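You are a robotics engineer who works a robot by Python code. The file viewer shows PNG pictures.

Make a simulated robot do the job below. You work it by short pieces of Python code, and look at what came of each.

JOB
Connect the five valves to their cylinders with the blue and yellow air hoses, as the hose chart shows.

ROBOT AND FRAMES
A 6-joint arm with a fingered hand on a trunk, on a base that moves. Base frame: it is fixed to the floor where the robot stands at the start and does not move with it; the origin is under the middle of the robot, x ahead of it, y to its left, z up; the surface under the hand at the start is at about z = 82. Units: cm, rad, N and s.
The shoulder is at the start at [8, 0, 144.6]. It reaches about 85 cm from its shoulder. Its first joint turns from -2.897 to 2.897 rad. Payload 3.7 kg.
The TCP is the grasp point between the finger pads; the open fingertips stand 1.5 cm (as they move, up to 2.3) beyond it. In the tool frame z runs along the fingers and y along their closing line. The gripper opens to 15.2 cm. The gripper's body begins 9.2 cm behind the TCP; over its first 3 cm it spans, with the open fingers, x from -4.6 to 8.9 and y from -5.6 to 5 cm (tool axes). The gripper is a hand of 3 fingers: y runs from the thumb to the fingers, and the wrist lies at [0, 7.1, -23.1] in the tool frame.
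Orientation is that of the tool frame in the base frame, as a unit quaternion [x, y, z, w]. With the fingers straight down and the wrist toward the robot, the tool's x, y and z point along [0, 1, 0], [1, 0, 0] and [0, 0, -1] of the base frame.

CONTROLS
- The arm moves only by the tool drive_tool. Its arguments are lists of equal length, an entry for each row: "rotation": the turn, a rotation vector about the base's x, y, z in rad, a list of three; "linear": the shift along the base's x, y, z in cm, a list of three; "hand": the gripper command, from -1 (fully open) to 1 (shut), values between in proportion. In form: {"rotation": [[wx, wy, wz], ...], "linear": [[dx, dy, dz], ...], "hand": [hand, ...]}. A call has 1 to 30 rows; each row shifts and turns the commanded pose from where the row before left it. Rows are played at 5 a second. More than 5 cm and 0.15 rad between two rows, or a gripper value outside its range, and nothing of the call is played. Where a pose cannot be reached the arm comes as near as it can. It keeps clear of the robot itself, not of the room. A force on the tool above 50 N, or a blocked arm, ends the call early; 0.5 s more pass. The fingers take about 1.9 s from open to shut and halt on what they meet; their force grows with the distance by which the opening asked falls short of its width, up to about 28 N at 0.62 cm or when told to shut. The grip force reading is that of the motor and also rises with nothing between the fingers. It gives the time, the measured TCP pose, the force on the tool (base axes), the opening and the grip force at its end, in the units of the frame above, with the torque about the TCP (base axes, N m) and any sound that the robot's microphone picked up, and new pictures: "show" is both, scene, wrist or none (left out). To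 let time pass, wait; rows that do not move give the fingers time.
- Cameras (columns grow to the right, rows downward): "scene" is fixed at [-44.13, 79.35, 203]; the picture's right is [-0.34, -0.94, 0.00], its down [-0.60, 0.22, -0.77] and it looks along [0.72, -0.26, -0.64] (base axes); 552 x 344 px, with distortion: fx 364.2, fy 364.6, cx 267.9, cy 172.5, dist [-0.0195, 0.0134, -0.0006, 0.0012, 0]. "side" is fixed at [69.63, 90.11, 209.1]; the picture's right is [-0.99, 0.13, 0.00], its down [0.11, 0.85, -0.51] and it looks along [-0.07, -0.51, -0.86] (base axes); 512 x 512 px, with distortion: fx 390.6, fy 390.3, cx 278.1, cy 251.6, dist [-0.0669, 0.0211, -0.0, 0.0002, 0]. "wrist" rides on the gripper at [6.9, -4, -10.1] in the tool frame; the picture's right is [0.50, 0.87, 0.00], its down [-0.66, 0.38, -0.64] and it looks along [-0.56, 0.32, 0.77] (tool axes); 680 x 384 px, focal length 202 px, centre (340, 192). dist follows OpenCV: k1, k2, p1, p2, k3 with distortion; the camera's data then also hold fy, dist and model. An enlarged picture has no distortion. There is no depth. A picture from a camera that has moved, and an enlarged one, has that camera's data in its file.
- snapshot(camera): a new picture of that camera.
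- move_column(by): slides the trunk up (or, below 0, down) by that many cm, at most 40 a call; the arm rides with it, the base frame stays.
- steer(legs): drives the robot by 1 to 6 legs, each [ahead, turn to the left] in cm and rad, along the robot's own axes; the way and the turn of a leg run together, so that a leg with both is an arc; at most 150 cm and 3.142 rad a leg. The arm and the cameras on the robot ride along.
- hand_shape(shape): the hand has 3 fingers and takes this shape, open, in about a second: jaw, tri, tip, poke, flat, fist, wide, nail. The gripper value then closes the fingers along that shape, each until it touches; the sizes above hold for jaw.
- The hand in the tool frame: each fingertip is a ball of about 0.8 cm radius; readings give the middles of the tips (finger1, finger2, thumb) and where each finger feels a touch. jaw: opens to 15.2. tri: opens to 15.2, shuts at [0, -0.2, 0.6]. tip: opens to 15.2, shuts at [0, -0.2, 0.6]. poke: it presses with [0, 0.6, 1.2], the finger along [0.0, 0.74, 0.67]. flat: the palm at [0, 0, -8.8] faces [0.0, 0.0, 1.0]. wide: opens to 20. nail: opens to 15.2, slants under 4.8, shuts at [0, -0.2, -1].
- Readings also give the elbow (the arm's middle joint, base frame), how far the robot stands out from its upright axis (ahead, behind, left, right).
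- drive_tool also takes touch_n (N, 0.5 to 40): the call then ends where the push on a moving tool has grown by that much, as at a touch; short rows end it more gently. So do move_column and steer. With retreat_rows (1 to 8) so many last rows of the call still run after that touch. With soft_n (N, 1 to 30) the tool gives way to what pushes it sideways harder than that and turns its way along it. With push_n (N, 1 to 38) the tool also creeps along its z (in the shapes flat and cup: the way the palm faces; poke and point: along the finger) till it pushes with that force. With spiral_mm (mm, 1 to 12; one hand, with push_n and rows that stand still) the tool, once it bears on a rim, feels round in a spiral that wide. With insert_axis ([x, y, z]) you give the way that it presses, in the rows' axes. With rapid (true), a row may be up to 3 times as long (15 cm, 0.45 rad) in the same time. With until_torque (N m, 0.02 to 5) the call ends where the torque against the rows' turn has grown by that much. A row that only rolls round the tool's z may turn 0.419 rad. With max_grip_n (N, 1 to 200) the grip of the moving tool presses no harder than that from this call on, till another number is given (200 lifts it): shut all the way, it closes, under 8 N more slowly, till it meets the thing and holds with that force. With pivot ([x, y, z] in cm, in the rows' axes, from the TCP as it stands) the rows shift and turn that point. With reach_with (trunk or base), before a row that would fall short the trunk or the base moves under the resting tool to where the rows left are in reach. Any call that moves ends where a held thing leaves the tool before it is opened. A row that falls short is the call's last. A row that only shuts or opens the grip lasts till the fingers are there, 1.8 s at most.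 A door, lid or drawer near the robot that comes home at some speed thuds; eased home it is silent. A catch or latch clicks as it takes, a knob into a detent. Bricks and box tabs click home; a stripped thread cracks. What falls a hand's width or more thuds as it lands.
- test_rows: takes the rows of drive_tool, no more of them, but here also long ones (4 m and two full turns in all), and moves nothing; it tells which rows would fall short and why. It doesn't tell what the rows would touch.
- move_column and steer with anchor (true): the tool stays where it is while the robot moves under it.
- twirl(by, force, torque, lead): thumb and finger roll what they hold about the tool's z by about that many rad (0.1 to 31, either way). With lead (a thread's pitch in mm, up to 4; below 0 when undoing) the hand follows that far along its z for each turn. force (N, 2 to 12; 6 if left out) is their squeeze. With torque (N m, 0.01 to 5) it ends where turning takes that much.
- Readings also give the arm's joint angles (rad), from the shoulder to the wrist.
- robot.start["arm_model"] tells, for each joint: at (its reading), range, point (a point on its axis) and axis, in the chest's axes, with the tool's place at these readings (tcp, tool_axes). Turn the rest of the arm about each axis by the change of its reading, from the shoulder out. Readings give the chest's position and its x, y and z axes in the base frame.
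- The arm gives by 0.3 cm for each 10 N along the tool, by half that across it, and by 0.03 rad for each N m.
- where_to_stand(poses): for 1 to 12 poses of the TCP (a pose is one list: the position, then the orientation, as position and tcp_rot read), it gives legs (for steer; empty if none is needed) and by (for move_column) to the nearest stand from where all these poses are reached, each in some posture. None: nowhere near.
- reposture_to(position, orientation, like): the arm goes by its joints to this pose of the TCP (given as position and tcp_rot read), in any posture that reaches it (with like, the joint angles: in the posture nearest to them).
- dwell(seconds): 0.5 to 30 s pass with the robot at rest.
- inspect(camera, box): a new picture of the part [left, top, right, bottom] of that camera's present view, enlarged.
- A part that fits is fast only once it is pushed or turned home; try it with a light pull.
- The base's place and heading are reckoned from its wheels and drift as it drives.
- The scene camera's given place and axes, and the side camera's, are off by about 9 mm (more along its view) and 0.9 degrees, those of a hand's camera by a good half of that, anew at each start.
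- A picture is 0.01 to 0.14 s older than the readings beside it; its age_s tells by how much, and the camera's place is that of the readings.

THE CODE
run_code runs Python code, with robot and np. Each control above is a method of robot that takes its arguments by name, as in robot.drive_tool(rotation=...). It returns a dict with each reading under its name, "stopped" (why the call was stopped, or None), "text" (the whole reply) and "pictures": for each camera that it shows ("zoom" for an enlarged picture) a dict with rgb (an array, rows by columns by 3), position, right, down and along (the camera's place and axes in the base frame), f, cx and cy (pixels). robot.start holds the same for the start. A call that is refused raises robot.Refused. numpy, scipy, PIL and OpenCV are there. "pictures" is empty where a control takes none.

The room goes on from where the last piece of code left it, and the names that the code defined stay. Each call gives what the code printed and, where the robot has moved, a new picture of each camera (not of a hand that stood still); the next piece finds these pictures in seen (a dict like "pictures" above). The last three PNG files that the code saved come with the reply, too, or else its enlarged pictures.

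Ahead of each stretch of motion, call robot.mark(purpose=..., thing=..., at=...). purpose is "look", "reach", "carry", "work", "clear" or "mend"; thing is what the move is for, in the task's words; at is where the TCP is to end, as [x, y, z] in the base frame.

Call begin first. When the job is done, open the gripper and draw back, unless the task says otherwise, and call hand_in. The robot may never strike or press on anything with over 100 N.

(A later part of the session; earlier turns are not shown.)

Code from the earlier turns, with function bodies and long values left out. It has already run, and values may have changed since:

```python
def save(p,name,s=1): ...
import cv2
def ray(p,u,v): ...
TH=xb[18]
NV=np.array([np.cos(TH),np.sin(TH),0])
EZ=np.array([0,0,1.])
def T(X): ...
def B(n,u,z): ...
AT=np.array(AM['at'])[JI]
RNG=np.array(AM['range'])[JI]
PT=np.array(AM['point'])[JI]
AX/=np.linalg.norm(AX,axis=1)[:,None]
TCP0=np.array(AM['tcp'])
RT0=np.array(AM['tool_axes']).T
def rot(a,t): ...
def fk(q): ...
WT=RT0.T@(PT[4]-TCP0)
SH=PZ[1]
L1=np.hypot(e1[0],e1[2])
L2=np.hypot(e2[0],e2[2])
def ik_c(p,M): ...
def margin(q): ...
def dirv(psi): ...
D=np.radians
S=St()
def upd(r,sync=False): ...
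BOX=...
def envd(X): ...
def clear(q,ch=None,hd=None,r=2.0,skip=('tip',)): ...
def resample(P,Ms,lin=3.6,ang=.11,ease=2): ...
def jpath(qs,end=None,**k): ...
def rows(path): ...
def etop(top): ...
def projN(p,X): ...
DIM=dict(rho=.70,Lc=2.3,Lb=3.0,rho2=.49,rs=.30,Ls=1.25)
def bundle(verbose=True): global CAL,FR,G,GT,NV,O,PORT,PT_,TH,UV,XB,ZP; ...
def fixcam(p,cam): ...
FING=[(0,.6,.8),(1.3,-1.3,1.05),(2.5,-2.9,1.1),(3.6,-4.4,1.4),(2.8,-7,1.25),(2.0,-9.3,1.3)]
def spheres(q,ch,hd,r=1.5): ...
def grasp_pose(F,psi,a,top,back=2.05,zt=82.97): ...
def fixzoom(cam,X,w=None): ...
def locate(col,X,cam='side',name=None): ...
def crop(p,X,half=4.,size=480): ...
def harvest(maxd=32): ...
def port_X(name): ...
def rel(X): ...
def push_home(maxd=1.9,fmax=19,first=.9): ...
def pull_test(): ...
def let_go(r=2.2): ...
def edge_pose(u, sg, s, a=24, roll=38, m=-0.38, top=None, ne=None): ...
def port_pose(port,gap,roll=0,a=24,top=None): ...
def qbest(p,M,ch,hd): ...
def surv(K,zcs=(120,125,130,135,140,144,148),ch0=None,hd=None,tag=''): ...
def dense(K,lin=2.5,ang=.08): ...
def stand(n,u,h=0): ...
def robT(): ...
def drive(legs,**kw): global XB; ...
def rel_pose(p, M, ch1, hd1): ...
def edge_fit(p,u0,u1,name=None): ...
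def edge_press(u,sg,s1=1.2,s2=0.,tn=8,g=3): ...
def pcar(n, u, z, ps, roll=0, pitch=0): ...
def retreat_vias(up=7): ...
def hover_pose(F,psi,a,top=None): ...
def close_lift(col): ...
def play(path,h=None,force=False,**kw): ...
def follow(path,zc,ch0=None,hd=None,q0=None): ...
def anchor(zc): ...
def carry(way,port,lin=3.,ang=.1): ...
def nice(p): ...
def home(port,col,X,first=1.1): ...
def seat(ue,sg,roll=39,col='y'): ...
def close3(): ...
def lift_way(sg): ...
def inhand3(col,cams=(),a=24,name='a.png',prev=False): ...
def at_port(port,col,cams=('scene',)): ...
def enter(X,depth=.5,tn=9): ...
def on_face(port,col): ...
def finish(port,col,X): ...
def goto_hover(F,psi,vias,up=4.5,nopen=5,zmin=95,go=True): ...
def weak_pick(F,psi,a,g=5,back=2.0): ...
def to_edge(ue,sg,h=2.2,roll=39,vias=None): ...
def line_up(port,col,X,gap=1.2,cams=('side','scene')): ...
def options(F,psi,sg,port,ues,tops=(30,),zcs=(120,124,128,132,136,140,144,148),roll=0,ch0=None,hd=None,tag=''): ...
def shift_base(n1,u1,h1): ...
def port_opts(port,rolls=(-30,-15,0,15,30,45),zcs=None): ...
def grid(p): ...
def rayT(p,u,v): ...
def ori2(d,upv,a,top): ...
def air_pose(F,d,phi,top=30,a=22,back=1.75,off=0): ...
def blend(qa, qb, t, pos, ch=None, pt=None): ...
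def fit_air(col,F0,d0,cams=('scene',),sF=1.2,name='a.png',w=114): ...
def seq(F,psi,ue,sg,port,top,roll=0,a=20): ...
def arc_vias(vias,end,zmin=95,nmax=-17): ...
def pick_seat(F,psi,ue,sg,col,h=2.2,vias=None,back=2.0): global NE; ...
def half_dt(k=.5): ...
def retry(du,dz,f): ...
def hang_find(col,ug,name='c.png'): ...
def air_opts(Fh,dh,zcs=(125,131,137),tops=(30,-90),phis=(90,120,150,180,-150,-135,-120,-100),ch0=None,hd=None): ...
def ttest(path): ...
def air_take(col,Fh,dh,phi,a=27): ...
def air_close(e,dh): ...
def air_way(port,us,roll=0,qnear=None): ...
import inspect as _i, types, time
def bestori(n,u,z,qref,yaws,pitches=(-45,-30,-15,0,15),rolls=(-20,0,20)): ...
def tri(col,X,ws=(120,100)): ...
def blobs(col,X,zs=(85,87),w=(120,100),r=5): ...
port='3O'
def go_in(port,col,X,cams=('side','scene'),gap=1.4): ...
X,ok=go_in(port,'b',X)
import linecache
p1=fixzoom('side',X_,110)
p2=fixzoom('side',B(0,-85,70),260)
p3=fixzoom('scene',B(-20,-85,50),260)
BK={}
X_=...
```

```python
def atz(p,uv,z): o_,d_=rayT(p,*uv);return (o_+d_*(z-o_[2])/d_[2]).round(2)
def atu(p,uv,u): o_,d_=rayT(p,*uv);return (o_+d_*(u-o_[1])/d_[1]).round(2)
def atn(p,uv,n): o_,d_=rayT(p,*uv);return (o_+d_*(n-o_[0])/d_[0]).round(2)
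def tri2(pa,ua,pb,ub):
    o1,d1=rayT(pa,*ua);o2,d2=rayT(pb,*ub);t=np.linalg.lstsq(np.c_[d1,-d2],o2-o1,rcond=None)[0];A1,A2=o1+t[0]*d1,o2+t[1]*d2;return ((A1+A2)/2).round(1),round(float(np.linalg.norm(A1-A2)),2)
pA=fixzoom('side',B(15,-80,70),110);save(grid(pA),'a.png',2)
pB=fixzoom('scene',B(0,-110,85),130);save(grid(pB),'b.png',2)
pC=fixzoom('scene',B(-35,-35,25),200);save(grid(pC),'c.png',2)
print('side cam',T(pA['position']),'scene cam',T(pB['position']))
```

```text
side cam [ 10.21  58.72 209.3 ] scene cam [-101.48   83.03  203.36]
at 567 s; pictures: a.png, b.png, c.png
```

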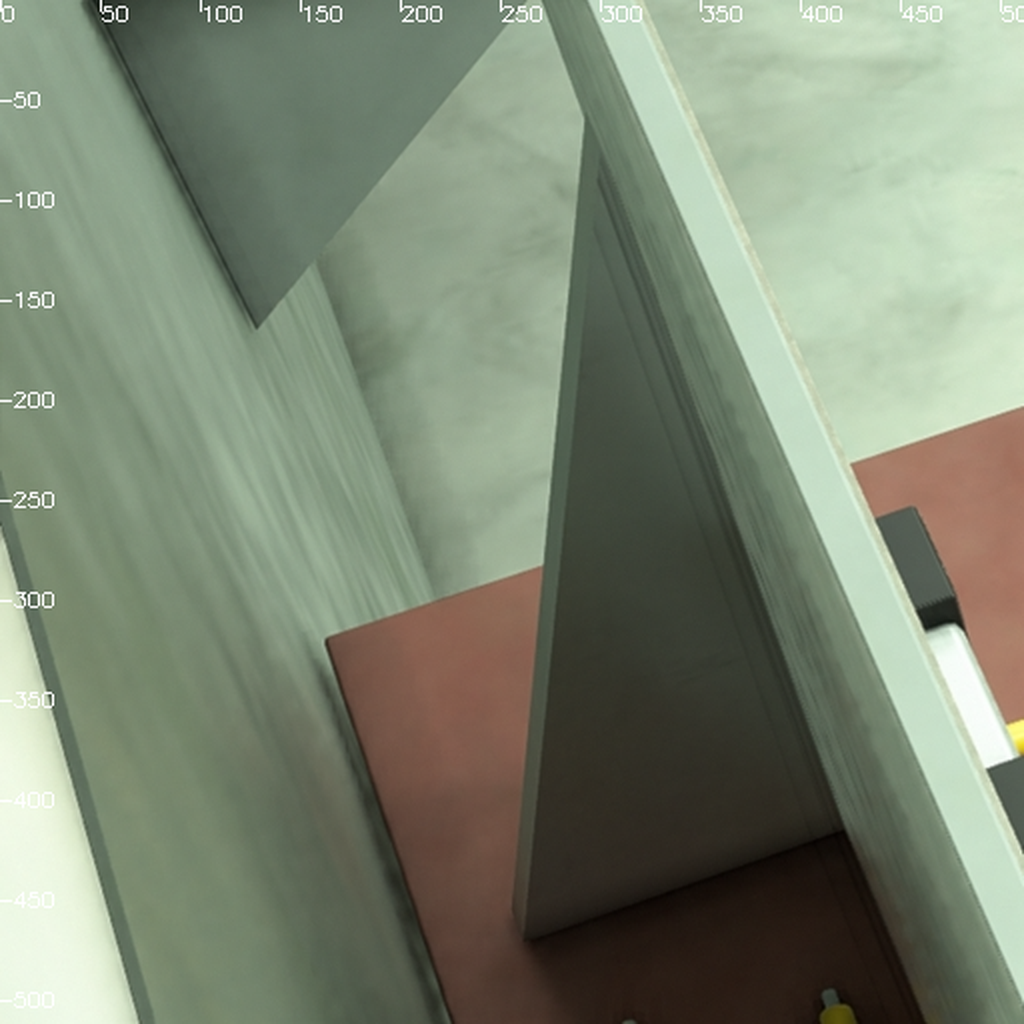

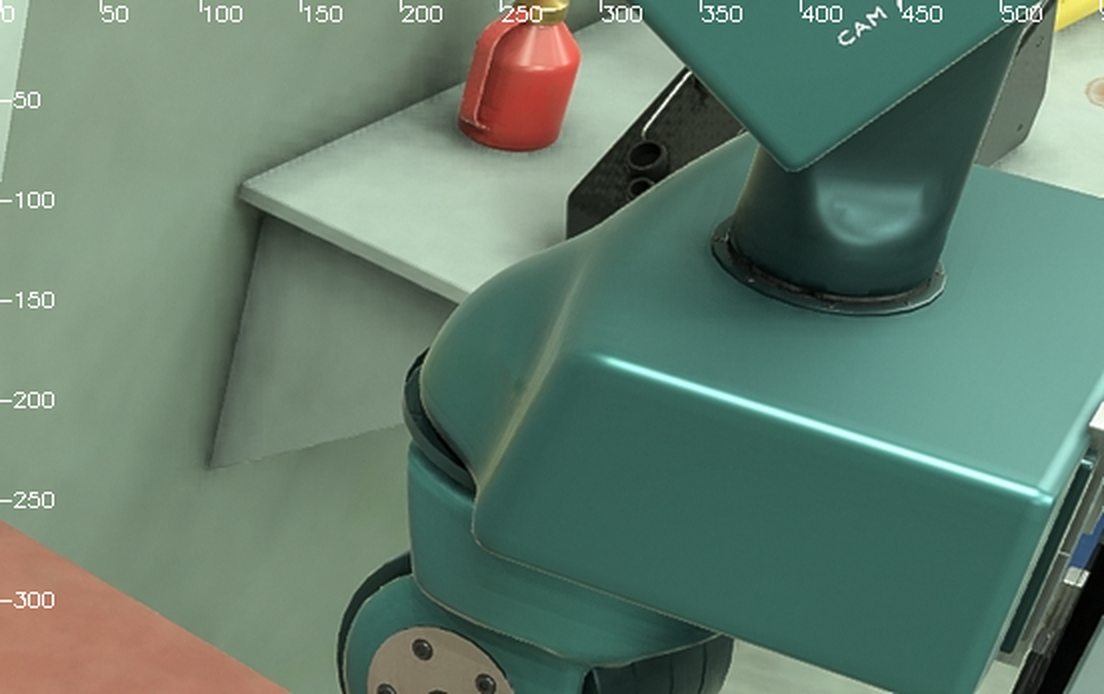

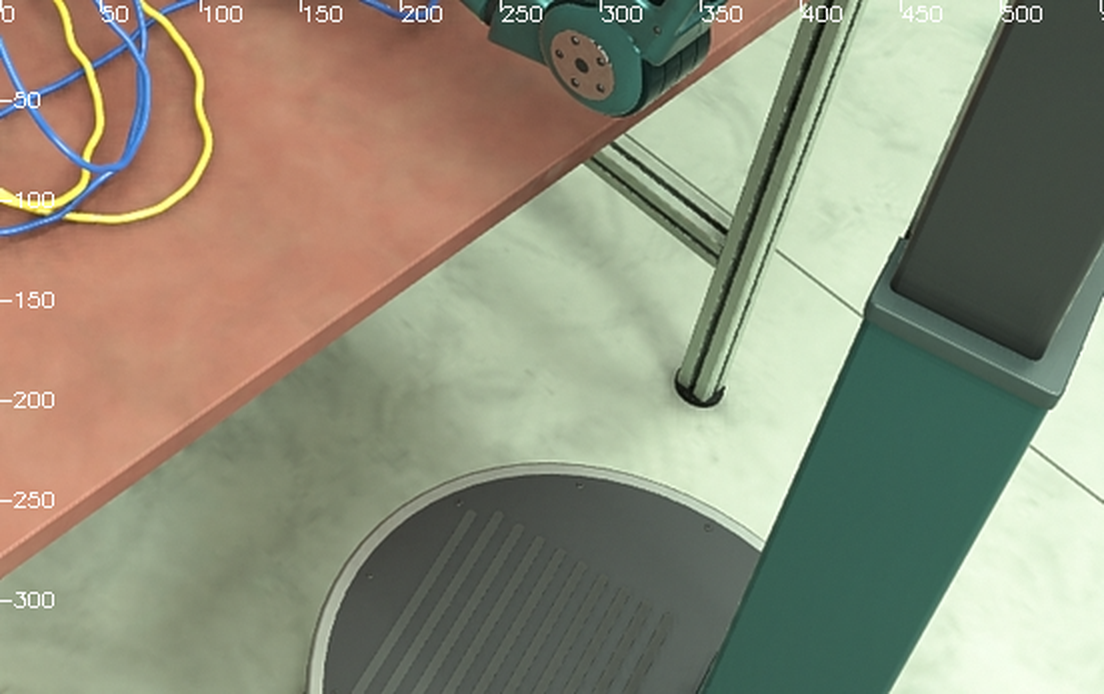

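```python
print('wall/floor',atz(pA,(159,132),0),atz(pA,(218,298),0))
print('bracket tip',tri2(pA,(128.5,163),pB,(106.5,234)))
print('shelf wall corner',tri2(p2,(118,181),pB,(122,92)))
print('gusset top',atu(pA,(293,60),-45.5),'gusset edge',atu(pA,(277,200),-45.5),atu(pA,(257,455),-45.5),atz(pA,(257,457),81.96))
for z in (86,89,92): print('shelf front corner',z,atz(p2,(286,133),z),atz(p2,(118,181),z))
print('foot',atz(pC,(350,196),0),atz(pC,(350,196),1.5))
for u in(-58.3,-62.3): print('stretcher at u',u,[atu(pC,uv,u).tolist() for uv in((358,132),(293,82),(362,120),(302,75),(366,108),(313,68))])
x,y,h=S.r['robot x, y, heading'];c_=T([x,y,0])
for z in(10,15,20,25,30): print('base rim z',z,[round(float(np.linalg.norm(atz(pC,uv,z)[:2]-c_[:2])),1) for uv in((275,231),(180,280),(153,340),(380,272))])
print('panel top right corner',atu(p2,(174,60),-50))
# robot column
Rh=rot(EZ,S.hd)
def inchest(p,uv,axis,val):
    o,d=ray(p,*uv);o=Rh.T@(o-S.ch);d=Rh.T@d;return (o+d*(val-o[axis])/d[axis]).round(1)
for y_ in (6,8,10): print(y_,'col top',inchest(p3,(407,122),1,y_),inchest(p3,(484,150),1,y_),'collar',inchest(pC,(433,158),1,y_),inchest(pC,(527,203),1,y_))
print('col top far',[inchest(p3,(515,68),1,-y_) for y_ in(6,8,10)])
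for y_ in (10,12,14): print(y_,'chest',inchest(pB,(520,248),1,y_),inchest(pB,(238,270),1,y_),inchest(pB,(295,178),1,y_),inchest(p3,(403,104),1,y_))
```

```text
wall/floor [  25.28 -183.69    0.  ] [  25.3  -144.69    0.  ]
bracket tip (array([  25.1, -108.5,   62.1]), 0.14)
shelf wall corner (array([  24.9, -104.1,   89.8]), 0.1)
gusset top [  6.23 -45.5  121.9 ] gusset edge [ 10.88 -45.5  109.92] [ 20.73 -45.5   82.33] [ 20.81 -45.59  81.96]
shelf front corner 86 [ -17.39 -109.16   86.  ] [  25.39 -109.17   86.  ]
shelf front corner 89 [ -16.72 -105.07   89.  ] [  25.02 -105.08   89.  ]
shelf front corner 92 [ -16.05 -100.99   92.  ] [  24.65 -101.     92.  ]
foot [-40.81 -60.41   0.  ] [-41.25 -59.35   1.5 ]
stretcher at u -58.3 [[-38.54, -58.3, 23.6], [-20.21, -58.3, 23.15], [-38.5, -58.3, 27.77], [-21.94, -58.3, 27.24], [-38.47, -58.3, 31.84], [-24.08, -58.3, 31.62]]
stretcher at u -62.3 [[-36.75, -62.3, 18.51], [-17.91, -62.3, 18.05], [-36.72, -62.3, 22.8], [-19.69, -62.3, 22.25], [-36.68, -62.3, 26.99], [-21.89, -62.3, 26.76]]
base rim z 10 [35.7, 29.4, 26.4, 35.8]
base rim z 15 [32.4, 27.7, 26.1, 32.5]
base rim z 20 [29.2, 26.2, 26.0, 29.1]
base rim z 25 [26.0, 24.9, 26.2, 25.7]
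base rim z 30 [22.9, 24.0, 26.6, 22.4]
panel top right corner [  5.58 -50.   145.75]
6 col top [-7.6  6.   5.5] [-16.4   6.    5.4] collar [ -6.8   6.  -39.5] [-18.2   6.  -39. ]
8 col top [-7.6  8.   6.8] [-16.3   8.    6.7] collar [ -6.9   8.  -37.2] [-18.    8.  -36.7]
10 col top [-7.7 10.   8.1] [-16.2  10.    8. ] collar [ -7.   10.  -34.9] [-17.9  10.  -34.5]
col top far [array([-15.8,  -6. ,  10.4]), array([-15.9,  -8. ,   9.3]), array([-16. , -10. ,   8.3])]
10 chest [-6.1 10.  17.6] [ 8.4 10.  10.1] [ 6.7 10.  17.5] [-6.5 10.  10.3]
12 chest [-6.3 12.  18.7] [ 8.  12.  11.4] [ 6.3 12.  18.6] [-6.6 12.  11.6]
14 chest [-6.4 14.  19.8] [ 7.5 14.  12.7] [ 5.9 14.  19.8] [-6.8 14.  12.8]
at 567 s; pictures: none, as the robot has not moved
```

```python
cb_=c_[:2]+3.6*np.array([np.cos(S.hd-TH),np.sin(S.hd-TH)])
for z in(12,14,16,18): print('base rim z',z,[round(float(np.linalg.norm(atz(pC,uv,z)[:2]-cb_)),1) for uv in((275,231),(180,280),(153,340),(380,272))])
# everything in table coordinates
BOX['wall']=([25.1,-300,0],[60,300,300]);BOX['shelf']=([-16.8,-230,62],[25,-104,112])
def envT(X):
    out=[]
    for k in('table','panel','wall','shelf'):
        lo,hi=BOX[k];q=np.maximum(np.array(lo)-X,X-np.array(hi));out.append(np.linalg.norm(np.maximum(q,0),axis=-1)+np.minimum(q.max(-1),0))
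    d1=((X[...,0]-20.8)*40+(X[...,2]-82)*14.7)/np.hypot(40,14.7);d1=np.maximum(np.maximum(d1,6-X[...,0]),X[...,2]-122);d2=abs(X[...,1]+44.8)-.8
    out.append(np.hypot(np.maximum(d1,0),np.maximum(d2,0))+np.minimum(np.maximum(d1,d2),0));return np.array(out)
ENVN=('table','panel','wall','shelf','gusset')
def handsph(r=1.62):
    C=[];Rr=[];N=[]
    for t in(30,150,270):
        e=np.array([np.cos(D(t)),np.sin(D(t)),0])
        for j,(dr,z,rad) in enumerate(FING):
            w=[1,1,.8,.6,.3,0][j];C.append(e*(dr+1.5+(r-1.5)*w)+[0,0,z]);Rr.append(rad);N.append('tip' if j<2 else 'finger')
    for c,rad,nm in(([0,0,-12],5.1,'palm'),([7.6,-4.4,-10.9],1.9,'cam'),([0,2.6,-17.7],3.8,'roll'),([0,7.07,-23.05],4.8,'wrist')): C.append(np.array(c));Rr.append(rad);N.append(nm)
    return np.array(C),np.array(Rr),N
HC,HR,HN=handsph()
def oriT(psi,a,top,roll=0,axis=None):
    d=np.array([np.cos(psi),np.sin(psi),0]);ez=np.array([0,0,1.]);z=np.cos(a)*d-np.sin(a)*ez;up=np.sin(a)*d+np.cos(a)*ez;s=np.cross(z,up);t=np.radians(top)
    M=np.c_[np.cos(t)*up-np.sin(t)*s,np.sin(t)*up+np.cos(t)*s,z]
    return rot(d if axis is None else axis,roll)@M
def handclear(p,M):
    dd=envT(p+HC@M.T)-HR;dd[0,[i for i,n in enumerate(HN) if n=='tip']]=9;i,j=np.unravel_index(dd.argmin(),dd.shape);return dd[i,j],HN[j]+'/'+ENVN[i]
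def armclear(W,sh,zc,flip=False):
    # W wrist, sh shoulder (n,u); returns clearance, elbow bend
    v=W[:2]-sh;r=np.linalg.norm(v);e=v/r;dz=W[2]-zc;Dd=np.hypot(r,dz);c=(Dd*Dd-L1*L1-L2*L2)/(2*L1*L2)
    if c>np.cos(.4): return -9,0,''
    g=np.arccos(c);el=np.arctan2(dz,r)+(1 if flip else -1)*np.arctan2(L2*np.sin(g),L1+L2*np.cos(g));S0=np.r_[sh,zc];E=S0+L1*np.r_[e*np.cos(el),np.sin(el)]
    C=np.vstack([E+np.outer(np.linspace(0,1,12),W-E),S0+np.outer(np.linspace(0,1,10),E-S0)]);Rr=np.r_[[4.6]*12,[6.]*10];dd=envT(C)-Rr;i,j=np.unravel_index(dd.argmin(),dd.shape)
    return dd[i,j],g,('fore' if j<12 else 'upper')+'/'+ENVN[i]
for nm,(F_,ps_,_) in BK.items():
    pin=T(F_-1.3*dirv(ps_));pin[2]=82.85;res=[]
    for top in(30,150,-90):
      for sgn in(1,-1):
        for dy in(-30,-20,-10,0,10,20,30):
            for a in(45,55,62,68,74,80):
                for ro in(-15,-10,-5,0,5,10,15):
                    M=oriT(D(90*sgn+dy),D(a),top,D(ro));p=pin+[0,0,1.45*abs(np.sin(D(ro)))]-M@(-.79*etop(top)+[0,0,.6]);hc=handclear(p,M)
                    if hc[0]<-.5: continue
                    W=p+M@WT;best=max((armclear(W,np.array(sh),zc)+(sh,zc) for sh in((-2,-94),(-2,-88),(-2,-83),(-6,-78)) for zc in(112,120,128,136,144)),key=lambda o:o[0])
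                    res.append((min(hc[0],best[0]),top,sgn,dy,a,ro,round(hc[0],1),hc[1],round(best[0],1),best[2:],W.round(0).tolist()))
    print(nm,pin.round(1))
    for rmax in(0,5,10,15):
        for o in sorted([o for o in res if abs(o[5])==rmax],key=lambda o:-o[0])[:3]: print('   %.1f'%o[0],*o[1:])
```

```text
base rim z 12 [32.7, 25.2, 22.8, 35.1]
base rim z 14 [31.4, 24.5, 22.7, 33.8]
base rim z 16 [30.1, 23.8, 22.6, 32.5]
base rim z 18 [28.7, 23.2, 22.7, 31.2]
yA [ 21.  -33.7  82.8]
   -4.4 150 1 -30 80 0 -0.3 palm/wall -4.4 ('fore/gusset', (-6, -78), 128) [16.0, -30.0, 107.0]
   -6.0 -90 -1 30 80 0 -0.3 palm/wall -6.0 ('upper/panel', (-6, -78), 112) [16.0, -25.0, 105.0]
   -6.6 -90 -1 30 74 0 0.4 palm/wall -6.6 ('upper/panel', (-6, -78), 112) [15.0, -23.0, 104.0]
   -0.3 30 1 -30 55 -5 -0.3 roll/gusset 0.9 ('fore/wall', (-2, -94), 120) [20.0, -44.0, 105.0]
   -4.8 150 1 -30 80 -5 0.3 cam/gusset -4.8 ('fore/gusset', (-2, -83), 120) [14.0, -29.0, 106.0]
   -5.7 -90 -1 30 80 5 0.5 finger/wall -5.7 ('upper/panel', (-6, -78), 120) [14.0, -26.0, 105.0]
   0.6 30 1 -30 62 -10 1.2 wrist/wall 0.6 ('fore/gusset', (-2, -88), 136) [19.0, -41.0, 107.0]
   0.0 30 1 -30 68 -10 0.0 wrist/wall 0.2 ('fore/wall', (-2, -88), 128) [20.0, -39.0, 107.0]
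   -0.1 30 1 -20 62 -10 -0.1 wrist/wall 0.1 ('fore/wall', (-2, -94), 112) [20.0, -41.0, 107.0]
   0.1 30 1 -20 62 -15 0.8 finger/wall 0.1 ('fore/gusset', (-2, -88), 136) [18.0, -41.0, 107.0]
   0.1 30 1 -10 68 -15 0.1 finger/wall 0.1 ('fore/gusset', (-2, -83), 136) [20.0, -38.0, 108.0]
   0.0 30 1 -10 62 -15 0.0 finger/wall 0.8 ('fore/wall', (-2, -88), 136) [20.0, -41.0, 107.0]
bB [ 17.8 -34.7  82.8]
   -0.3 30 1 -30 68 0 -0.3 wrist/wall -0.1 ('fore/wall', (-2, -94), 112) [21.0, -42.0, 106.0]
   -3.8 150 1 30 74 0 -0.2 wrist/gusset -3.8 ('fore/gusset', (-2, -83), 144) [14.0, -40.0, 107.0]
   -4.3 150 1 20 74 0 0.3 wrist/gusset -4.3 ('fore/gusset', (-2, -94), 120) [13.0, -39.0, 107.0]
   0.4 30 1 -30 68 -5 1.3 roll/gusset 0.4 ('fore/gusset', (-2, -88), 136) [19.0, -41.0, 107.0]
   0.4 30 1 -20 68 -5 0.4 wrist/wall 0.6 ('fore/wall', (-2, -94), 120) [20.0, -41.0, 107.0]
   0.4 -90 1 20 80 -5 0.4 cam/wall 1.0 ('fore/wall', (-2, -94), 120) [19.0, -45.0, 105.0]
   0.7 -90 1 30 80 -10 0.7 wrist/wall 0.9 ('fore/wall', (-2, -94), 112) [20.0, -46.0, 105.0]
   0.2 -90 1 20 80 -10 0.2 wrist/gusset 0.2 ('fore/gusset', (-2, -83), 144) [18.0, -46.0, 105.0]
   0.1 30 1 0 68 -10 0.1 cam/panel 0.2 ('fore/gusset', (-2, -88), 128) [20.0, -40.0, 107.0]
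   -0.4 -90 1 30 80 -15 -0.4 roll/gusset 0.6 ('fore/gusset', (-2, -94), 128) [18.0, -46.0, 105.0]
   -0.8 30 1 30 74 -15 -0.3 cam/panel -0.8 ('fore/gusset', (-2, -88), 128) [19.0, -37.0, 108.0]
   -1.1 150 1 -10 62 15 -0.2 cam/gusset -1.1 ('fore/gusset', (-2, -83), 144) [17.0, -42.0, 107.0]
yC [  9.5 -32.6  82.8]
   -3.4 30 1 30 68 0 -0.1 finger/panel -3.4 ('fore/gusset', (-2, -88), 120) [17.0, -34.0, 106.0]
   -3.7 150 -1 -30 68 0 -0.1 finger/panel -3.7 ('fore/gusset', (-2, -83), 128) [17.0, -31.0, 106.0]
   -4.3 150 -1 -30 62 0 0.1 finger/panel -4.3 ('fore/gusset', (-2, -83), 120) [18.0, -29.0, 106.0]
   -0.4 -90 1 30 68 5 -0.1 wrist/gusset -0.4 ('fore/gusset', (-2, -94), 128) [18.0, -44.0, 102.0]
   -0.5 -90 1 30 62 5 -0.5 roll/gusset 0.4 ('fore/gusset', (-2, -94), 128) [19.0, -46.0, 101.0]
   -1.2 -90 1 30 74 5 -0.2 wrist/gusset -1.2 ('fore/gusset', (-2, -88), 136) [17.0, -43.0, 104.0]
   0.3 -90 1 30 68 10 0.5 wrist/wall 0.3 ('fore/gusset', (-2, -94), 120) [20.0, -44.0, 102.0]
   -0.2 -90 1 30 62 10 -0.2 wrist/wall -0.0 ('fore/wall', (-2, -94), 112) [21.0, -45.0, 101.0]
   -0.5 -90 1 30 74 10 0.4 finger/panel -0.5 ('fore/gusset', (-2, -94), 120) [19.0, -42.0, 104.0]
   0.1 -90 1 20 68 15 0.1 finger/panel 0.4 ('fore/gusset', (-2, -88), 136) [19.0, -45.0, 102.0]
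   -0.2 -90 1 30 74 15 -0.2 wrist/wall 0.0 ('fore/wall', (-2, -88), 128) [20.0, -41.0, 104.0]
   -0.2 -90 1 20 62 15 -0.2 roll/gusset 0.8 ('fore/gusset', (-2, -94), 128) [20.0, -47.0, 101.0]
at 567 s; pictures: none, as the robot has not moved
```

```python
def stand2(n,u,h,zc): return B(n,u,zc),TH+D(h)
def pickmap(st,pts,yaws=(-120,-135,-150,-165,-180),pits=(35,45,55),zcs=(112,120,128,136)):
    for (n,u) in pts:
        s='  (%d,%d): '%(n,u)
        for ya in yaws:
            b=None
            for a in pits:
                for zc in zcs:
                    ch,hd=stand2(*st,zc);pg,Mg=grasp_pose(B(n,u,82.66),D(ya),D(a),30);q=qbest(pg,Mg,ch,hd)
                    if q is None: continue
                    m=min(margin(q),q[2]-.4,clear(q,ch,hd,1.6)[0]/5)
                    if m>.1 and (b is None or (a==b[1] and m>b[0])): b=(m,a,zc,q)
            s+='| %d: '%ya+('--' if b is None else '%.2f a%d z%d q3 %.1f q5 %.1f '%(b[0],b[1],b[2],b[3][3],b[3][5]))
        print(s)
for st in((-64,-12,0),(-64,-22,0),(-64,-30,0),(-58,-22,0)):
    print(st);pickmap(st,((-15,-56),(-22,-58),(-30,-56),(-36,-60)))
```

```text
(-64, -12, 0)
  (-15,-56): | -120: 0.20 a35 z112 q3 -0.5 q5 2.3 | -135: 0.20 a35 z112 q3 -0.6 q5 2.6 | -150: 0.15 a55 z112 q3 -0.4 q5 2.9 | -165: --| -180: --
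  (-22,-58): | -120: 0.20 a35 z120 q3 -0.4 q5 2.2 | -135: 0.20 a35 z112 q3 -0.6 q5 2.4 | -150: 0.20 a35 z112 q3 -0.7 q5 2.7 | -165: --| -180: --
  (-30,-56): | -120: 0.20 a35 z120 q3 -0.4 q5 2.1 | -135: 0.20 a35 z120 q3 -0.5 q5 2.4 | -150: 0.20 a35 z120 q3 -0.7 q5 2.6 | -165: 0.20 a35 z112 q3 -0.8 q5 2.8 | -180: --
  (-36,-60): | -120: 0.20 a35 z120 q3 -0.2 q5 1.9 | -135: 0.20 a35 z120 q3 -0.5 q5 2.2 | -150: 0.20 a35 z120 q3 -0.6 q5 2.5 | -165: 0.20 a35 z112 q3 -0.7 q5 2.6 | -180: 0.11 a45 z112 q3 -0.6 q5 2.9 
(-64, -22, 0)
  (-15,-56): | -120: 0.20 a35 z120 q3 -0.6 q5 2.5 | -135: 0.20 a35 z112 q3 -0.7 q5 2.6 | -150: 0.12 a45 z112 q3 -0.6 q5 2.9 | -165: --| -180: --
  (-22,-58): | -120: 0.20 a35 z120 q3 -0.5 q5 2.3 | -135: 0.20 a35 z120 q3 -0.7 q5 2.6 | -150: 0.20 a35 z112 q3 -0.8 q5 2.7 | -165: --| -180: 0.22 a55 z128 q3 -0.6 q5 -2.8 
  (-30,-56): | -120: 0.20 a35 z128 q3 -0.5 q5 2.4 | -135: 0.20 a35 z120 q3 -0.7 q5 2.5 | -150: 0.20 a35 z120 q3 -0.8 q5 2.7 | -165: 0.10 a45 z120 q3 -0.7 q5 2.9 | -180: 0.13 a35 z128 q3 -0.8 q5 -2.9 
  (-36,-60): | -120: 0.20 a35 z128 q3 -0.4 q5 2.2 | -135: 0.20 a35 z128 q3 -0.6 q5 2.5 | -150: 0.20 a35 z120 q3 -0.7 q5 2.5 | -165: 0.20 a35 z120 q3 -0.8 q5 2.8 | -180: --
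(-64, -30, 0)
  (-15,-56): | -120: 0.20 a35 z120 q3 -0.7 q5 2.6 | -135: 0.20 a35 z112 q3 -0.8 q5 2.7 | -150: --| -165: 0.17 a55 z128 q3 -0.6 q5 -2.8 | -180: 0.27 a55 z120 q3 -0.6 q5 -2.7 
  (-22,-58): | -120: 0.20 a35 z120 q3 -0.6 q5 2.4 | -135: 0.20 a35 z120 q3 -0.7 q5 2.7 | -150: 0.12 a35 z112 q3 -0.8 q5 2.7 | -165: 0.15 a55 z136 q3 -0.6 q5 -2.9 | -180: 0.17 a45 z128 q3 -0.7 q5 -2.7 
  (-30,-56): | -120: 0.20 a35 z128 q3 -0.6 q5 2.5 | -135: 0.20 a35 z128 q3 -0.7 q5 2.8 | -150: 0.16 a35 z120 q3 -0.8 q5 2.7 | -165: 0.12 a35 z136 q3 -0.8 q5 -2.9 | -180: 0.26 a45 z136 q3 -0.7 q5 -2.7 
  (-36,-60): | -120: 0.20 a35 z120 q3 -0.5 q5 2.2 | -135: 0.20 a35 z128 q3 -0.7 q5 2.6 | -150: 0.20 a35 z128 q3 -0.8 q5 2.8 | -165: 0.13 a35 z120 q3 -0.8 q5 2.8 | -180: 0.16 a35 z136 q3 -0.8 q5 -2.8 
(-58, -22, 0)
  (-15,-56): | -120: 0.20 a35 z120 q3 -0.6 q5 2.4 | -135: 0.20 a35 z120 q3 -0.7 q5 2.6 | -150: 0.21 a45 z112 q3 -0.6 q5 2.7 | -165: --| -180: 0.25 a55 z128 q3 -0.6 q5 -2.8 
  (-22,-58): | -120: 0.20 a35 z128 q3 -0.5 q5 2.4 | -135: 0.20 a35 z120 q3 -0.6 q5 2.5 | -150: 0.20 a35 z120 q3 -0.7 q5 2.7 | -165: 0.16 a35 z112 q3 -0.8 q5 2.8 | -180: 0.22 a55 z136 q3 -0.6 q5 -2.8 
  (-30,-56): | -120: 0.20 a35 z128 q3 -0.5 q5 2.3 | -135: 0.20 a35 z128 q3 -0.6 q5 2.5 | -150: 0.20 a35 z120 q3 -0.7 q5 2.6 | -165: 0.20 a35 z120 q3 -0.8 q5 2.8 | -180: 0.17 a35 z136 q3 -0.8 q5 -2.8 
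  (-36,-60): | -120: 0.20 a35 z128 q3 -0.3 q5 2.0 | -135: 0.20 a35 z128 q3 -0.5 q5 2.4 | -150: 0.20 a35 z128 q3 -0.7 q5 2.6 | -165: 0.20 a35 z120 q3 -0.8 q5 2.6 | -180: 0.16 a35 z120 q3 -0.8 q5 2.8
at 567 s; pictures: none, as the robot has not moved
```

```python
x,y,h=S.r['robot x, y, heading'];Xb=np.array([x,y,15.])
a_=crop(fixzoom('side',Xb,140),Xb,42,500);b_=crop(fixzoom('scene',Xb+10*EZ,130),Xb+10*EZ,42,500);save(np.hstack([a_,b_]),'a.png')
def drawsph(p,C,Rr,im=None,col=(255,255,0)):
    im=p['rgb'].copy() if im is None else im
    for c,r_ in zip(C,Rr):
        uv=projN(p,np.array([c]))[0];k=p['f']/((c-p['position'])@p['along']);cv2.circle(im,(int(round(uv[0]*8)),int(round(uv[1]*8))),int(round(r_*k*8)),col,1,cv2.LINE_AA,3)
    return im
C_,R_,N_=spheres(S.q,S.ch,S.hd,2.3);W_=S.p+S.M@WT;sel=[i for i,n in enumerate(N_) if n in('palm','cam','roll','wrist','fore')]
save(drawsph(fixzoom('side',W_,150),C_[sel],R_[sel]),'b.png',2);save(drawsph(fixzoom('scene',W_,130),C_[sel],R_[sel]),'c.png',2)
```

```text
at 567 s; pictures: a.png, b.png, c.png
```

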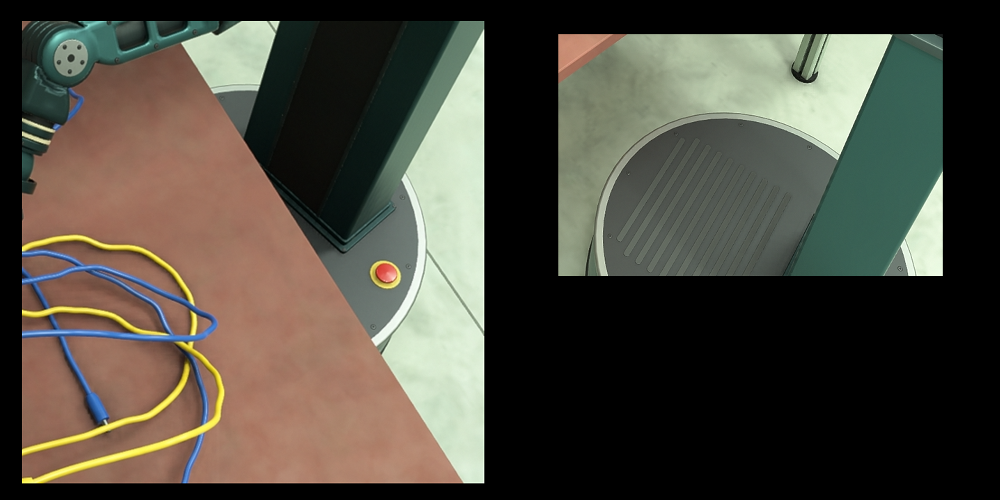

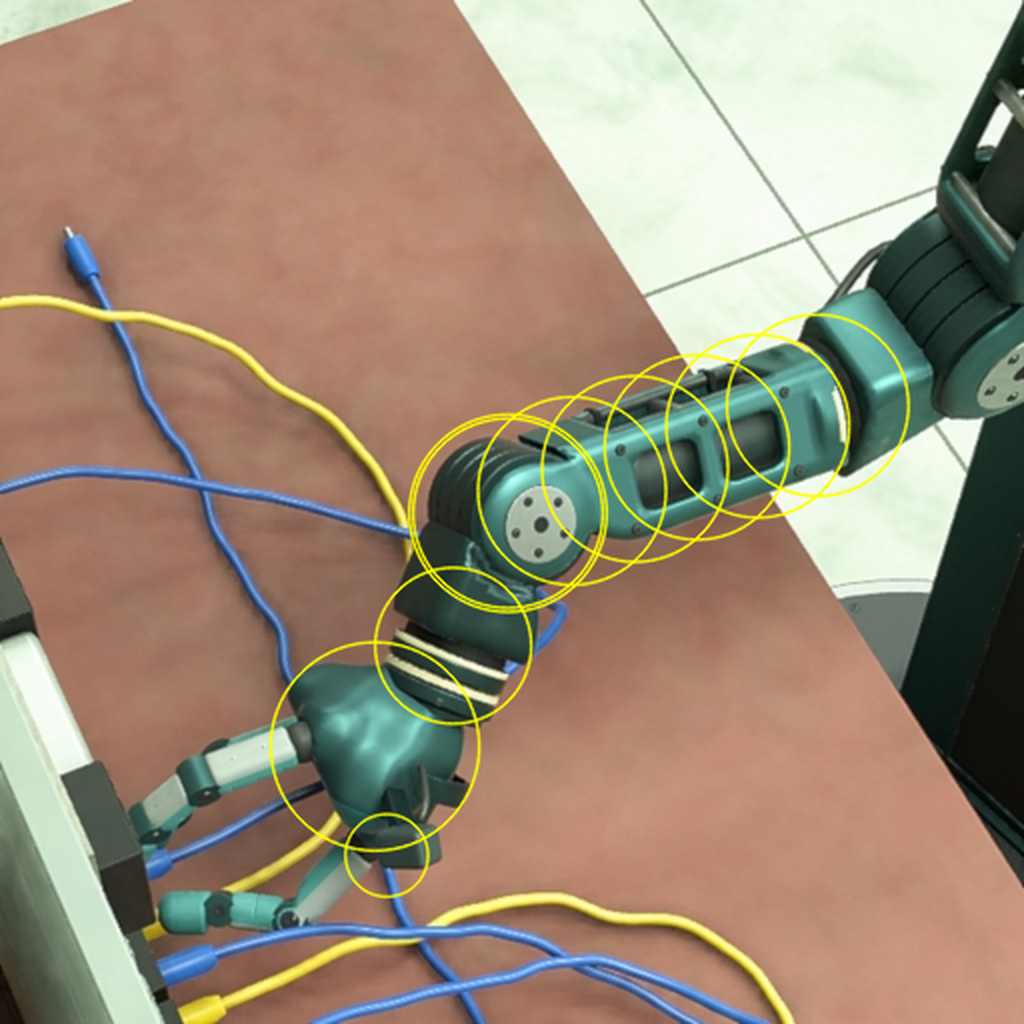

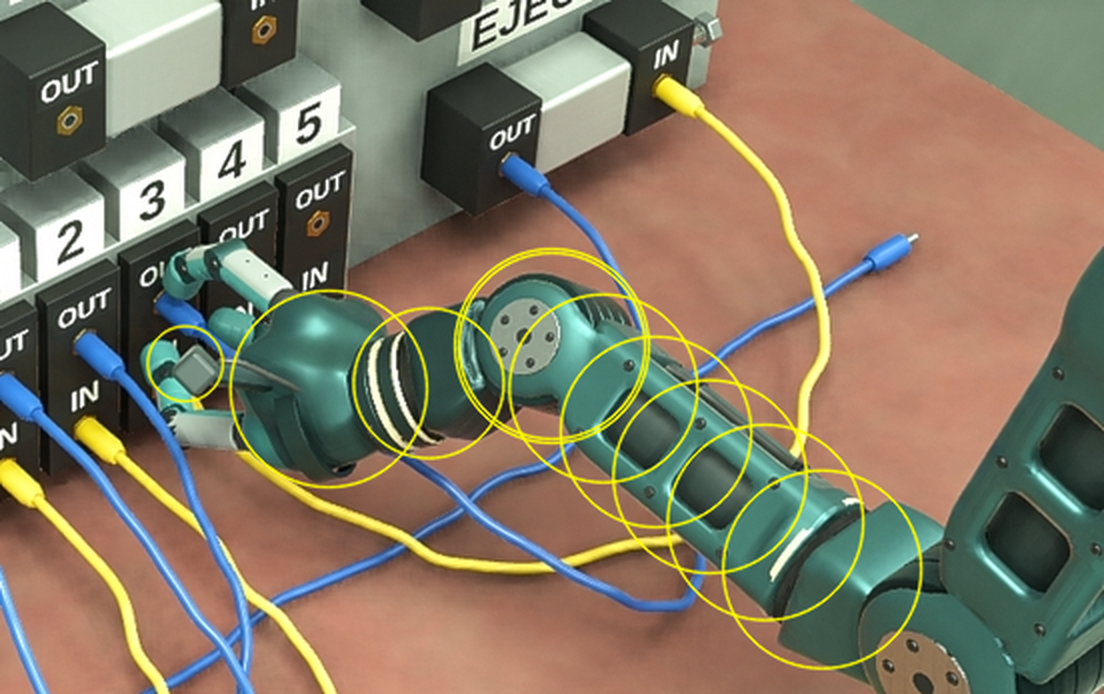

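```python
HC,HR,HN=handsph(1.9);HR[HN.index('wrist')]=4.3;HR[HN.index('roll')]=3.7;HR[HN.index('palm')]=4.9
def armclear(W,sh,zc,flip=False):
    v=W[:2]-sh;r=np.linalg.norm(v);e=v/r;dz=W[2]-zc;Dd=np.hypot(r,dz);c=(Dd*Dd-L1*L1-L2*L2)/(2*L1*L2)
    if c>np.cos(.48): return -9-(c-np.cos(.48))*10,0,'far'
    g=np.arccos(c);el=np.arctan2(dz,r)-np.arctan2(L2*np.sin(g),L1+L2*np.cos(g));S0=np.r_[sh,zc];E=S0+L1*np.r_[e*np.cos(el),np.sin(el)]
    tt=np.linspace(0,1,20);C=np.vstack([E+np.outer(tt,W-E),S0+np.outer(np.linspace(0,1,10),E-S0)]);Rr=np.r_[np.where(tt<.3,5.8,4.1),[6.]*10];dd=envT(C)-Rr;i,j=np.unravel_index(dd.argmin(),dd.shape)
    return dd[i,j],g,('fore' if j<20 else 'upper')+'/'+ENVN[i]
def slotpose(pin,top,dy,a,ro):
    M=oriT(D(90+dy),D(a),top,D(ro));return np.array([pin[0],pin[1],82.85+1.6*abs(np.sin(D(ro)))])-M@(-.85*etop(top)+[0,0,.6]),M
def score(pin,top,dy,a,ro,sh,zcs=(112,116,120,124,128)):
    p,M=slotpose(pin,top,dy,a,ro);hc=handclear(p,M);W=p+M@WT;b=max((armclear(W,np.array(sh),zc)+(zc,) for zc in zcs),key=lambda o:o[0]);return min(hc[0],b[0]),hc,b,W
for sh in((-4,-94),(-4,-92),(4,-91.5)):
    print('shoulder',sh)
    for pin in((21,-33.7),(19,-33.7),(17.8,-34.7),(16,-34.5),(14.5,-34),(13,-33),(11.5,-32.6),(9.5,-32.6)):
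        s='  %s: '%(pin,)
        for top in(30,-90):
          for rmax in(0,8,15):
            c=[(score(pin,top,dy,a,ro,sh,(116,122,128)),dy,a,ro) for dy in((-30,-20,-10,0) if top==30 else (0,10,20,30)) for a in(55,60,65,70,75,80,85) for ro in {rmax,-rmax}]
            o=max(c,key=lambda o:o[0][0]);s+='| t%d y%d a%d r%d: %.1f '%(top,o[1],o[2],o[3],o[0][0])
        print(s)
```

```text
shoulder (-4, -94)
  (21, -33.7): | t30 y-30 a55 r0: -0.5 | t30 y-30 a60 r-8: 0.8 | t30 y-10 a60 r-15: -0.1 | t-90 y20 a75 r0: -4.3 | t-90 y30 a85 r-8: -1.8 | t-90 y20 a85 r-15: -1.1 
  (19, -33.7): | t30 y-30 a60 r0: 0.3 | t30 y-20 a60 r-8: 0.4 | t30 y0 a60 r-15: -0.2 | t-90 y20 a80 r0: -1.9 | t-90 y30 a85 r-8: 0.2 | t-90 y30 a80 r-15: 0.5 
  (17.8, -34.7): | t30 y-30 a65 r0: 0.4 | t30 y-10 a65 r-8: 0.2 | t30 y0 a65 r-15: -0.8 | t-90 y20 a85 r0: -0.3 | t-90 y30 a85 r-8: 1.1 | t-90 y30 a80 r-15: -0.2 
  (16, -34.5): | t30 y-30 a70 r0: 0.4 | t30 y-30 a65 r8: -0.2 | t30 y-30 a60 r15: -1.7 | t-90 y20 a80 r0: 1.1 | t-90 y30 a80 r-8: 0.9 | t-90 y30 a80 r-15: -0.8 
  (14.5, -34): | t30 y-20 a65 r0: -0.7 | t30 y-30 a70 r8: 0.2 | t30 y-30 a65 r15: -1.0 | t-90 y30 a80 r0: 1.1 | t-90 y10 a85 r8: 0.2 | t-90 y10 a80 r15: -1.1 
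  (13, -33): | t30 y-20 a65 r0: -2.2 | t30 y-30 a70 r8: 0.0 | t30 y-30 a70 r15: -0.7 | t-90 y30 a70 r0: 0.8 | t-90 y20 a75 r8: 0.9 | t-90 y10 a80 r15: 0.4 
  (11.5, -32.6): | t30 y0 a55 r0: -1.2 | t30 y-30 a70 r8: -1.2 | t30 y-20 a65 r15: -0.6 | t-90 y30 a70 r0: 0.1 | t-90 y30 a75 r8: 0.6 | t-90 y10 a70 r15: 0.8 
  (9.5, -32.6): | t30 y0 a55 r0: -2.4 | t30 y-10 a60 r8: -1.6 | t30 y-30 a70 r15: -1.6 | t-90 y30 a65 r0: -0.7 | t-90 y30 a65 r8: 0.4 | t-90 y20 a65 r15: 0.0 
shoulder (-4, -92)
  (21, -33.7): | t30 y-30 a55 r0: -0.5 | t30 y-30 a60 r-8: 0.9 | t30 y-10 a65 r-15: -0.1 | t-90 y20 a85 r0: -3.5 | t-90 y30 a85 r-8: -1.8 | t-90 y20 a85 r-15: -1.1 
  (19, -33.7): | t30 y-30 a60 r0: 0.3 | t30 y-20 a65 r-8: 0.6 | t30 y0 a65 r-15: 0.0 | t-90 y20 a85 r0: -1.5 | t-90 y30 a85 r-8: 0.2 | t-90 y30 a80 r-15: 0.5 
  (17.8, -34.7): | t30 y-30 a65 r0: 0.4 | t30 y-10 a65 r-8: 0.2 | t30 y0 a65 r-15: -0.8 | t-90 y20 a85 r0: -0.3 | t-90 y30 a85 r-8: 1.2 | t-90 y30 a80 r-15: -0.2 
  (16, -34.5): | t30 y-30 a70 r0: 0.5 | t30 y-30 a65 r8: -0.2 | t30 y-30 a60 r15: -1.7 | t-90 y20 a80 r0: 1.1 | t-90 y30 a80 r-8: 0.9 | t-90 y30 a80 r-15: -0.8 
  (14.5, -34): | t30 y-20 a70 r0: -0.6 | t30 y-30 a70 r8: 0.2 | t30 y-30 a65 r15: -1.0 | t-90 y20 a75 r0: 0.9 | t-90 y20 a85 r8: 0.5 | t-90 y10 a85 r15: -1.0 
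  (13, -33): | t30 y-20 a70 r0: -2.0 | t30 y-30 a75 r8: 0.2 | t30 y-30 a70 r15: -0.7 | t-90 y30 a70 r0: 0.8 | t-90 y20 a75 r8: 0.9 | t-90 y10 a80 r15: 0.4 
  (11.5, -32.6): | t30 y0 a55 r0: -1.2 | t30 y-30 a75 r8: -1.1 | t30 y-30 a75 r15: -0.4 | t-90 y30 a70 r0: 0.2 | t-90 y30 a75 r8: 0.7 | t-90 y10 a70 r15: 0.9 
  (9.5, -32.6): | t30 y0 a55 r0: -2.3 | t30 y-10 a60 r8: -1.6 | t30 y-30 a70 r15: -1.6 | t-90 y30 a65 r0: -0.7 | t-90 y30 a65 r8: 0.4 | t-90 y30 a75 r15: 0.0 
shoulder (4, -91.5)
  (21, -33.7): | t30 y-30 a55 r0: -0.5 | t30 y-30 a60 r-8: 1.2 | t30 y-20 a65 r-15: 0.7 | t-90 y20 a85 r0: -3.5 | t-90 y30 a85 r-8: -1.8 | t-90 y20 a85 r-15: -1.1 
  (19, -33.7): | t30 y-30 a60 r0: 0.3 | t30 y-30 a70 r-8: 1.4 | t30 y0 a65 r-15: 0.4 | t-90 y20 a85 r0: -1.5 | t-90 y30 a85 r-8: 0.2 | t-90 y30 a85 r-15: 0.6 
  (17.8, -34.7): | t30 y-30 a65 r0: 0.4 | t30 y-20 a70 r-8: 1.2 | t30 y-10 a70 r-15: -0.5 | t-90 y20 a85 r0: -0.3 | t-90 y30 a85 r-8: 1.4 | t-90 y30 a85 r-15: -0.1 
  (16, -34.5): | t30 y-30 a70 r0: 1.3 | t30 y-30 a65 r8: -0.2 | t30 y-30 a60 r15: -1.7 | t-90 y20 a80 r0: 1.1 | t-90 y30 a80 r-8: 0.9 | t-90 y30 a80 r-15: -0.8 
  (14.5, -34): | t30 y-30 a80 r0: 0.9 | t30 y-30 a70 r8: 0.2 | t30 y-30 a65 r15: -1.0 | t-90 y30 a80 r0: 1.2 | t-90 y20 a85 r8: 0.5 | t-90 y10 a85 r15: -1.0 
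  (13, -33): | t30 y-30 a80 r0: -0.9 | t30 y-30 a75 r8: 0.5 | t30 y-30 a70 r15: -0.7 | t-90 y30 a75 r0: 1.0 | t-90 y20 a80 r8: 1.2 | t-90 y10 a85 r15: 0.5 
  (11.5, -32.6): | t30 y0 a55 r0: -1.2 | t30 y-30 a80 r8: -0.7 | t30 y-30 a75 r15: -0.4 | t-90 y30 a70 r0: 0.5 | t-90 y30 a80 r8: 0.9 | t-90 y10 a70 r15: 1.1 
  (9.5, -32.6): | t30 y0 a55 r0: -1.8 | t30 y-10 a60 r8: -1.6 | t30 y-30 a70 r15: -1.6 | t-90 y30 a65 r0: -0.7 | t-90 y30 a65 r8: 0.4 | t-90 y30 a75 r15: 0.5
at 567 s; pictures: none, as the robot has not moved
```

```python
from scipy.optimize import minimize
def rotN(ax,an):
    K=np.array([[0,-ax[2],ax[1]],[ax[2],0,-ax[0]],[-ax[1],ax[0],0]]);return np.eye(3)+np.sin(an)[:,None,None]*K+(1-np.cos(an))[:,None,None]*(K@K)
def fkN(Q):
    N=len(Q);M=np.tile(np.eye(3),(N,1,1));t=np.zeros((N,3));pts=[]
    for i in range(6):
        pts.append(M@PT[i]+t);Ri=rotN(AX[i]/np.linalg.norm(AX[i]),Q[:,i]-AT[i]);t=np.einsum('nij,nj->ni',M,PT[i]-Ri@PT[i])+t;M=M@Ri
    return M@TCP0+t,M@RT0,np.stack(pts,1)
TT=np.linspace(0,1,14);TU=np.linspace(.3,1,5);AR=np.r_[np.where(TT<.3,5.8,4.1),[6.]*5];ALLN=HN+['fore']*14+['upper']*5;TIPS=np.array([n=='tip' for n in ALLN])
def bodyT(Q,st):
    p,M,pts=fkN(Q);W=p+M@WT;E=pts[:,2];S0=pts[:,1]
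    C=np.concatenate([p[:,None]+np.einsum('nij,kj->nki',M,HC),E[:,None]+TT[None,:,None]*(W-E)[:,None],S0[:,None]+TU[None,:,None]*(E-S0)[:,None]],1);Rr=np.r_[HR,AR]
    q=np.maximum(np.array([-18,-11.5,-200])-C,C-np.array([-7,11.5,8]));dc=np.linalg.norm(np.maximum(q,0),axis=-1)+np.minimum(q.max(-1),0)-Rr-.5
    Rh=rot(EZ,D(st[2]));ch=np.array([st[0],st[1],st[3]]);dd=envT(C@Rh.T+ch)-Rr;dd[0][:,TIPS]=9
    return p@Rh.T+ch,Rh@M,np.concatenate([dd,dc[None]])
def ikT(p,M,st,q0=None):
    Rh=rot(EZ,D(st[2]));qs=ik_c(Rh.T@(p-np.array([st[0],st[1],st[3]])),Rh.T@M)
    if not qs: return None
    return min(qs,key=lambda q:q[4]) if q0 is None else min(qs,key=lambda q:np.abs(q-q0).sum())
def worst(Q,st):
    p,M,dd=bodyT(np.atleast_2d(Q),st);i,k,j=np.unravel_index(dd.argmin(),dd.shape);return round(float(dd.min()),2),int(k),ALLN[j]+'/'+(ENVN+('column',))[i]
def optpath(Q0,st,extra=None,cl=1.6,ws=400.,free_end=False,it=250,wl=15.):
    N=len(Q0);lo=RNG[:,0]+.1;hi=RNG[:,1]-.1;lo[2]=.46
    def loc(Q):
        p,M,dd=bodyT(Q,st);c=(np.maximum(cl-dd,0)**3).sum((0,2))*3
        return c+(extra(p,M,Q) if extra else 0),p
    def f(x):
        Q=Q0.copy();Q[1:N-(not free_end)]=x.reshape(-1,6);c,p=loc(Q);G_=np.zeros_like(Q);Jp=np.zeros((N,3,6))
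        for j in range(6):
            Qe=Q.copy();Qe[:,j]+=1e-5;c2,p2=loc(Qe);G_[:,j]=(c2-c)/1e-5;Jp[:,:,j]=(p2-p)/1e-5
        tot=c.sum()
        for Y,J_,w2,w1 in((Q,None,ws,wl),(p,Jp,ws/900,wl/900)):
            g=np.zeros_like(Y);d2=Y[2:]-2*Y[1:-1]+Y[:-2];d1=np.diff(Y,axis=0);tot+=w2*(d2**2).sum()+w1*(d1**2).sum()
            g[2:]+=2*w2*d2;g[1:-1]-=4*w2*d2;g[:-2]+=2*w2*d2;g[1:]+=2*w1*d1;g[:-1]-=2*w1*d1
            G_+=g if J_ is None else np.einsum('ni,nij->nj',g,J_)
        return tot,G_[1:N-(not free_end)].ravel()
    m=N-1-(not free_end);r=minimize(f,Q0[1:N-(not free_end)].ravel(),jac=True,method='L-BFGS-B',bounds=list(zip(np.tile(lo,m),np.tile(hi,m))),options=dict(maxiter=it))
    Q=Q0.copy();Q[1:N-(not free_end)]=r.x.reshape(-1,6);return Q
def qline(qs,n):
    qs=np.array(qs);s=np.r_[0,np.cumsum(np.linalg.norm(np.diff(qs,axis=0),axis=1))];t=np.linspace(0,s[-1],n);return np.c_[[np.interp(t,s,qs[:,j]) for j in range(6)]].T
def bestslot(pin,top,st,ro=None,dy=None,zcs=(114,118,122,126,130)):
    out=[]
    for zc in zcs:
        s_=tuple(st[:3])+(zc,)
        for dy_ in (dy or((-35,-30,-25,-20) if top==30 else (15,20,25,30,35))):
            for a in range(55,86,3):
                for ro_ in ro:
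                    q=ikT(*slotpose(pin,top,dy_,a,ro_),s_)
                    if q is not None and q[2]>.48 and margin(q)>.1: out.append((worst(q,s_),zc,dy_,a,ro_,q.round(2).tolist()))
    return max(out,key=lambda o:o[0][0]) if out else None
for st in((-12,-93,0),(-14,-92.5,10),(-15,-92,15),(-16,-91.5,20)):
    print(st)
    for pin,top,ro in(((21,-33.7),30,(-8,)),((19.3,-34),30,(0,)),((16.5,-34.7),-90,(0,)),((9.5,-32.6),-90,(8,)),((12.5,-33),-90,(0,))): print('  ',pin,top,bestslot(pin,top,st,ro))
```

```text
(-12, -93, 0)
   (21, -33.7) 30 ((1.12, 0, 'wrist/wall'), 126, -30, 61, -8, [-1.14, 0.98, 0.6, 0.44, -1.45, 0.95])
   (19.3, -34) 30 ((0.34, 0, 'roll/gusset'), 114, -35, 61, 0, [-1.12, 0.95, 1.09, 0.58, -1.79, 1.25])
   (16.5, -34.7) -90 ((1.01, 0, 'cam/wall'), 126, 20, 85, 0, [-1.14, 0.92, 0.69, 0.6, -1.08, 2.22])
   (9.5, -32.6) -90 ((0.52, 0, 'wrist/wall'), 114, 35, 67, 8, [-1.12, 0.93, 0.99, 0.97, -1.37, 2.24])
   (12.5, -33) -90 ((0.93, 0, 'wrist/wall'), 122, 35, 73, 0, [-1.12, 0.88, 0.85, 0.88, -1.25, 2.0])
(-14, -92.5, 10)
   (21, -33.7) 30 ((1.04, 0, 'fore/gusset'), 126, -30, 61, -8, [-0.91, 0.92, 0.72, 0.45, -1.52, 0.93])
   (19.3, -34) 30 ((0.34, 0, 'roll/gusset'), 114, -35, 61, 0, [-0.89, 0.92, 1.14, 0.6, -1.84, 1.23])
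   (16.5, -34.7) -90 ((1.01, 0, 'cam/wall'), 130, 20, 85, 0, [-0.91, 0.92, 0.55, 0.67, -0.99, 2.07])
   (9.5, -32.6) -90 ((0.52, 0, 'wrist/wall'), 122, 35, 67, 8, [-0.89, 0.86, 0.83, 1.04, -1.29, 2.02])
   (12.5, -33) -90 ((0.93, 0, 'wrist/wall'), 126, 35, 73, 0, [-0.9, 0.85, 0.76, 0.93, -1.21, 1.87])
(-15, -92, 15)
   (21, -33.7) 30 ((1.12, 0, 'wrist/wall'), 130, -30, 61, -8, [-0.8, 0.93, 0.55, 0.46, -1.39, 0.83])
   (19.3, -34) 30 ((0.34, 0, 'roll/gusset'), 114, -35, 61, 0, [-0.78, 0.91, 1.18, 0.61, -1.87, 1.22])
   (16.5, -34.7) -90 ((0.86, 0, 'fore/gusset'), 130, 20, 85, 0, [-0.8, 0.88, 0.64, 0.67, -1.05, 2.08])
   (9.5, -32.6) -90 ((0.52, 0, 'wrist/wall'), 122, 35, 67, 8, [-0.77, 0.84, 0.88, 1.04, -1.33, 2.03])
   (12.5, -33) -90 ((0.93, 0, 'wrist/wall'), 130, 35, 73, 0, [-0.78, 0.87, 0.57, 1.0, -1.14, 1.7])
(-16, -91.5, 20)
   (21, -33.7) 30 ((0.97, 0, 'fore/gusset'), 130, -30, 61, -8, [-0.68, 0.9, 0.62, 0.46, -1.44, 0.82])
   (19.3, -34) 30 ((0.34, 0, 'roll/gusset'), 114, -35, 61, 0, [-0.66, 0.9, 1.2, 0.62, -1.89, 1.2])
   (16.5, -34.7) -90 ((0.81, 0, 'wrist/wall'), 130, 25, 85, 0, [-0.67, 0.89, 0.61, 0.72, -1.11, 1.96])
   (9.5, -32.6) -90 ((0.52, 0, 'wrist/wall'), 126, 35, 67, 8, [-0.66, 0.83, 0.74, 1.08, -1.28, 1.88])
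   (12.5, -33) -90 ((0.93, 0, 'wrist/wall'), 130, 35, 73, 0, [-0.66, 0.84, 0.63, 0.99, -1.18, 1.71])
at 567 s; pictures: none, as the robot has not moved
```

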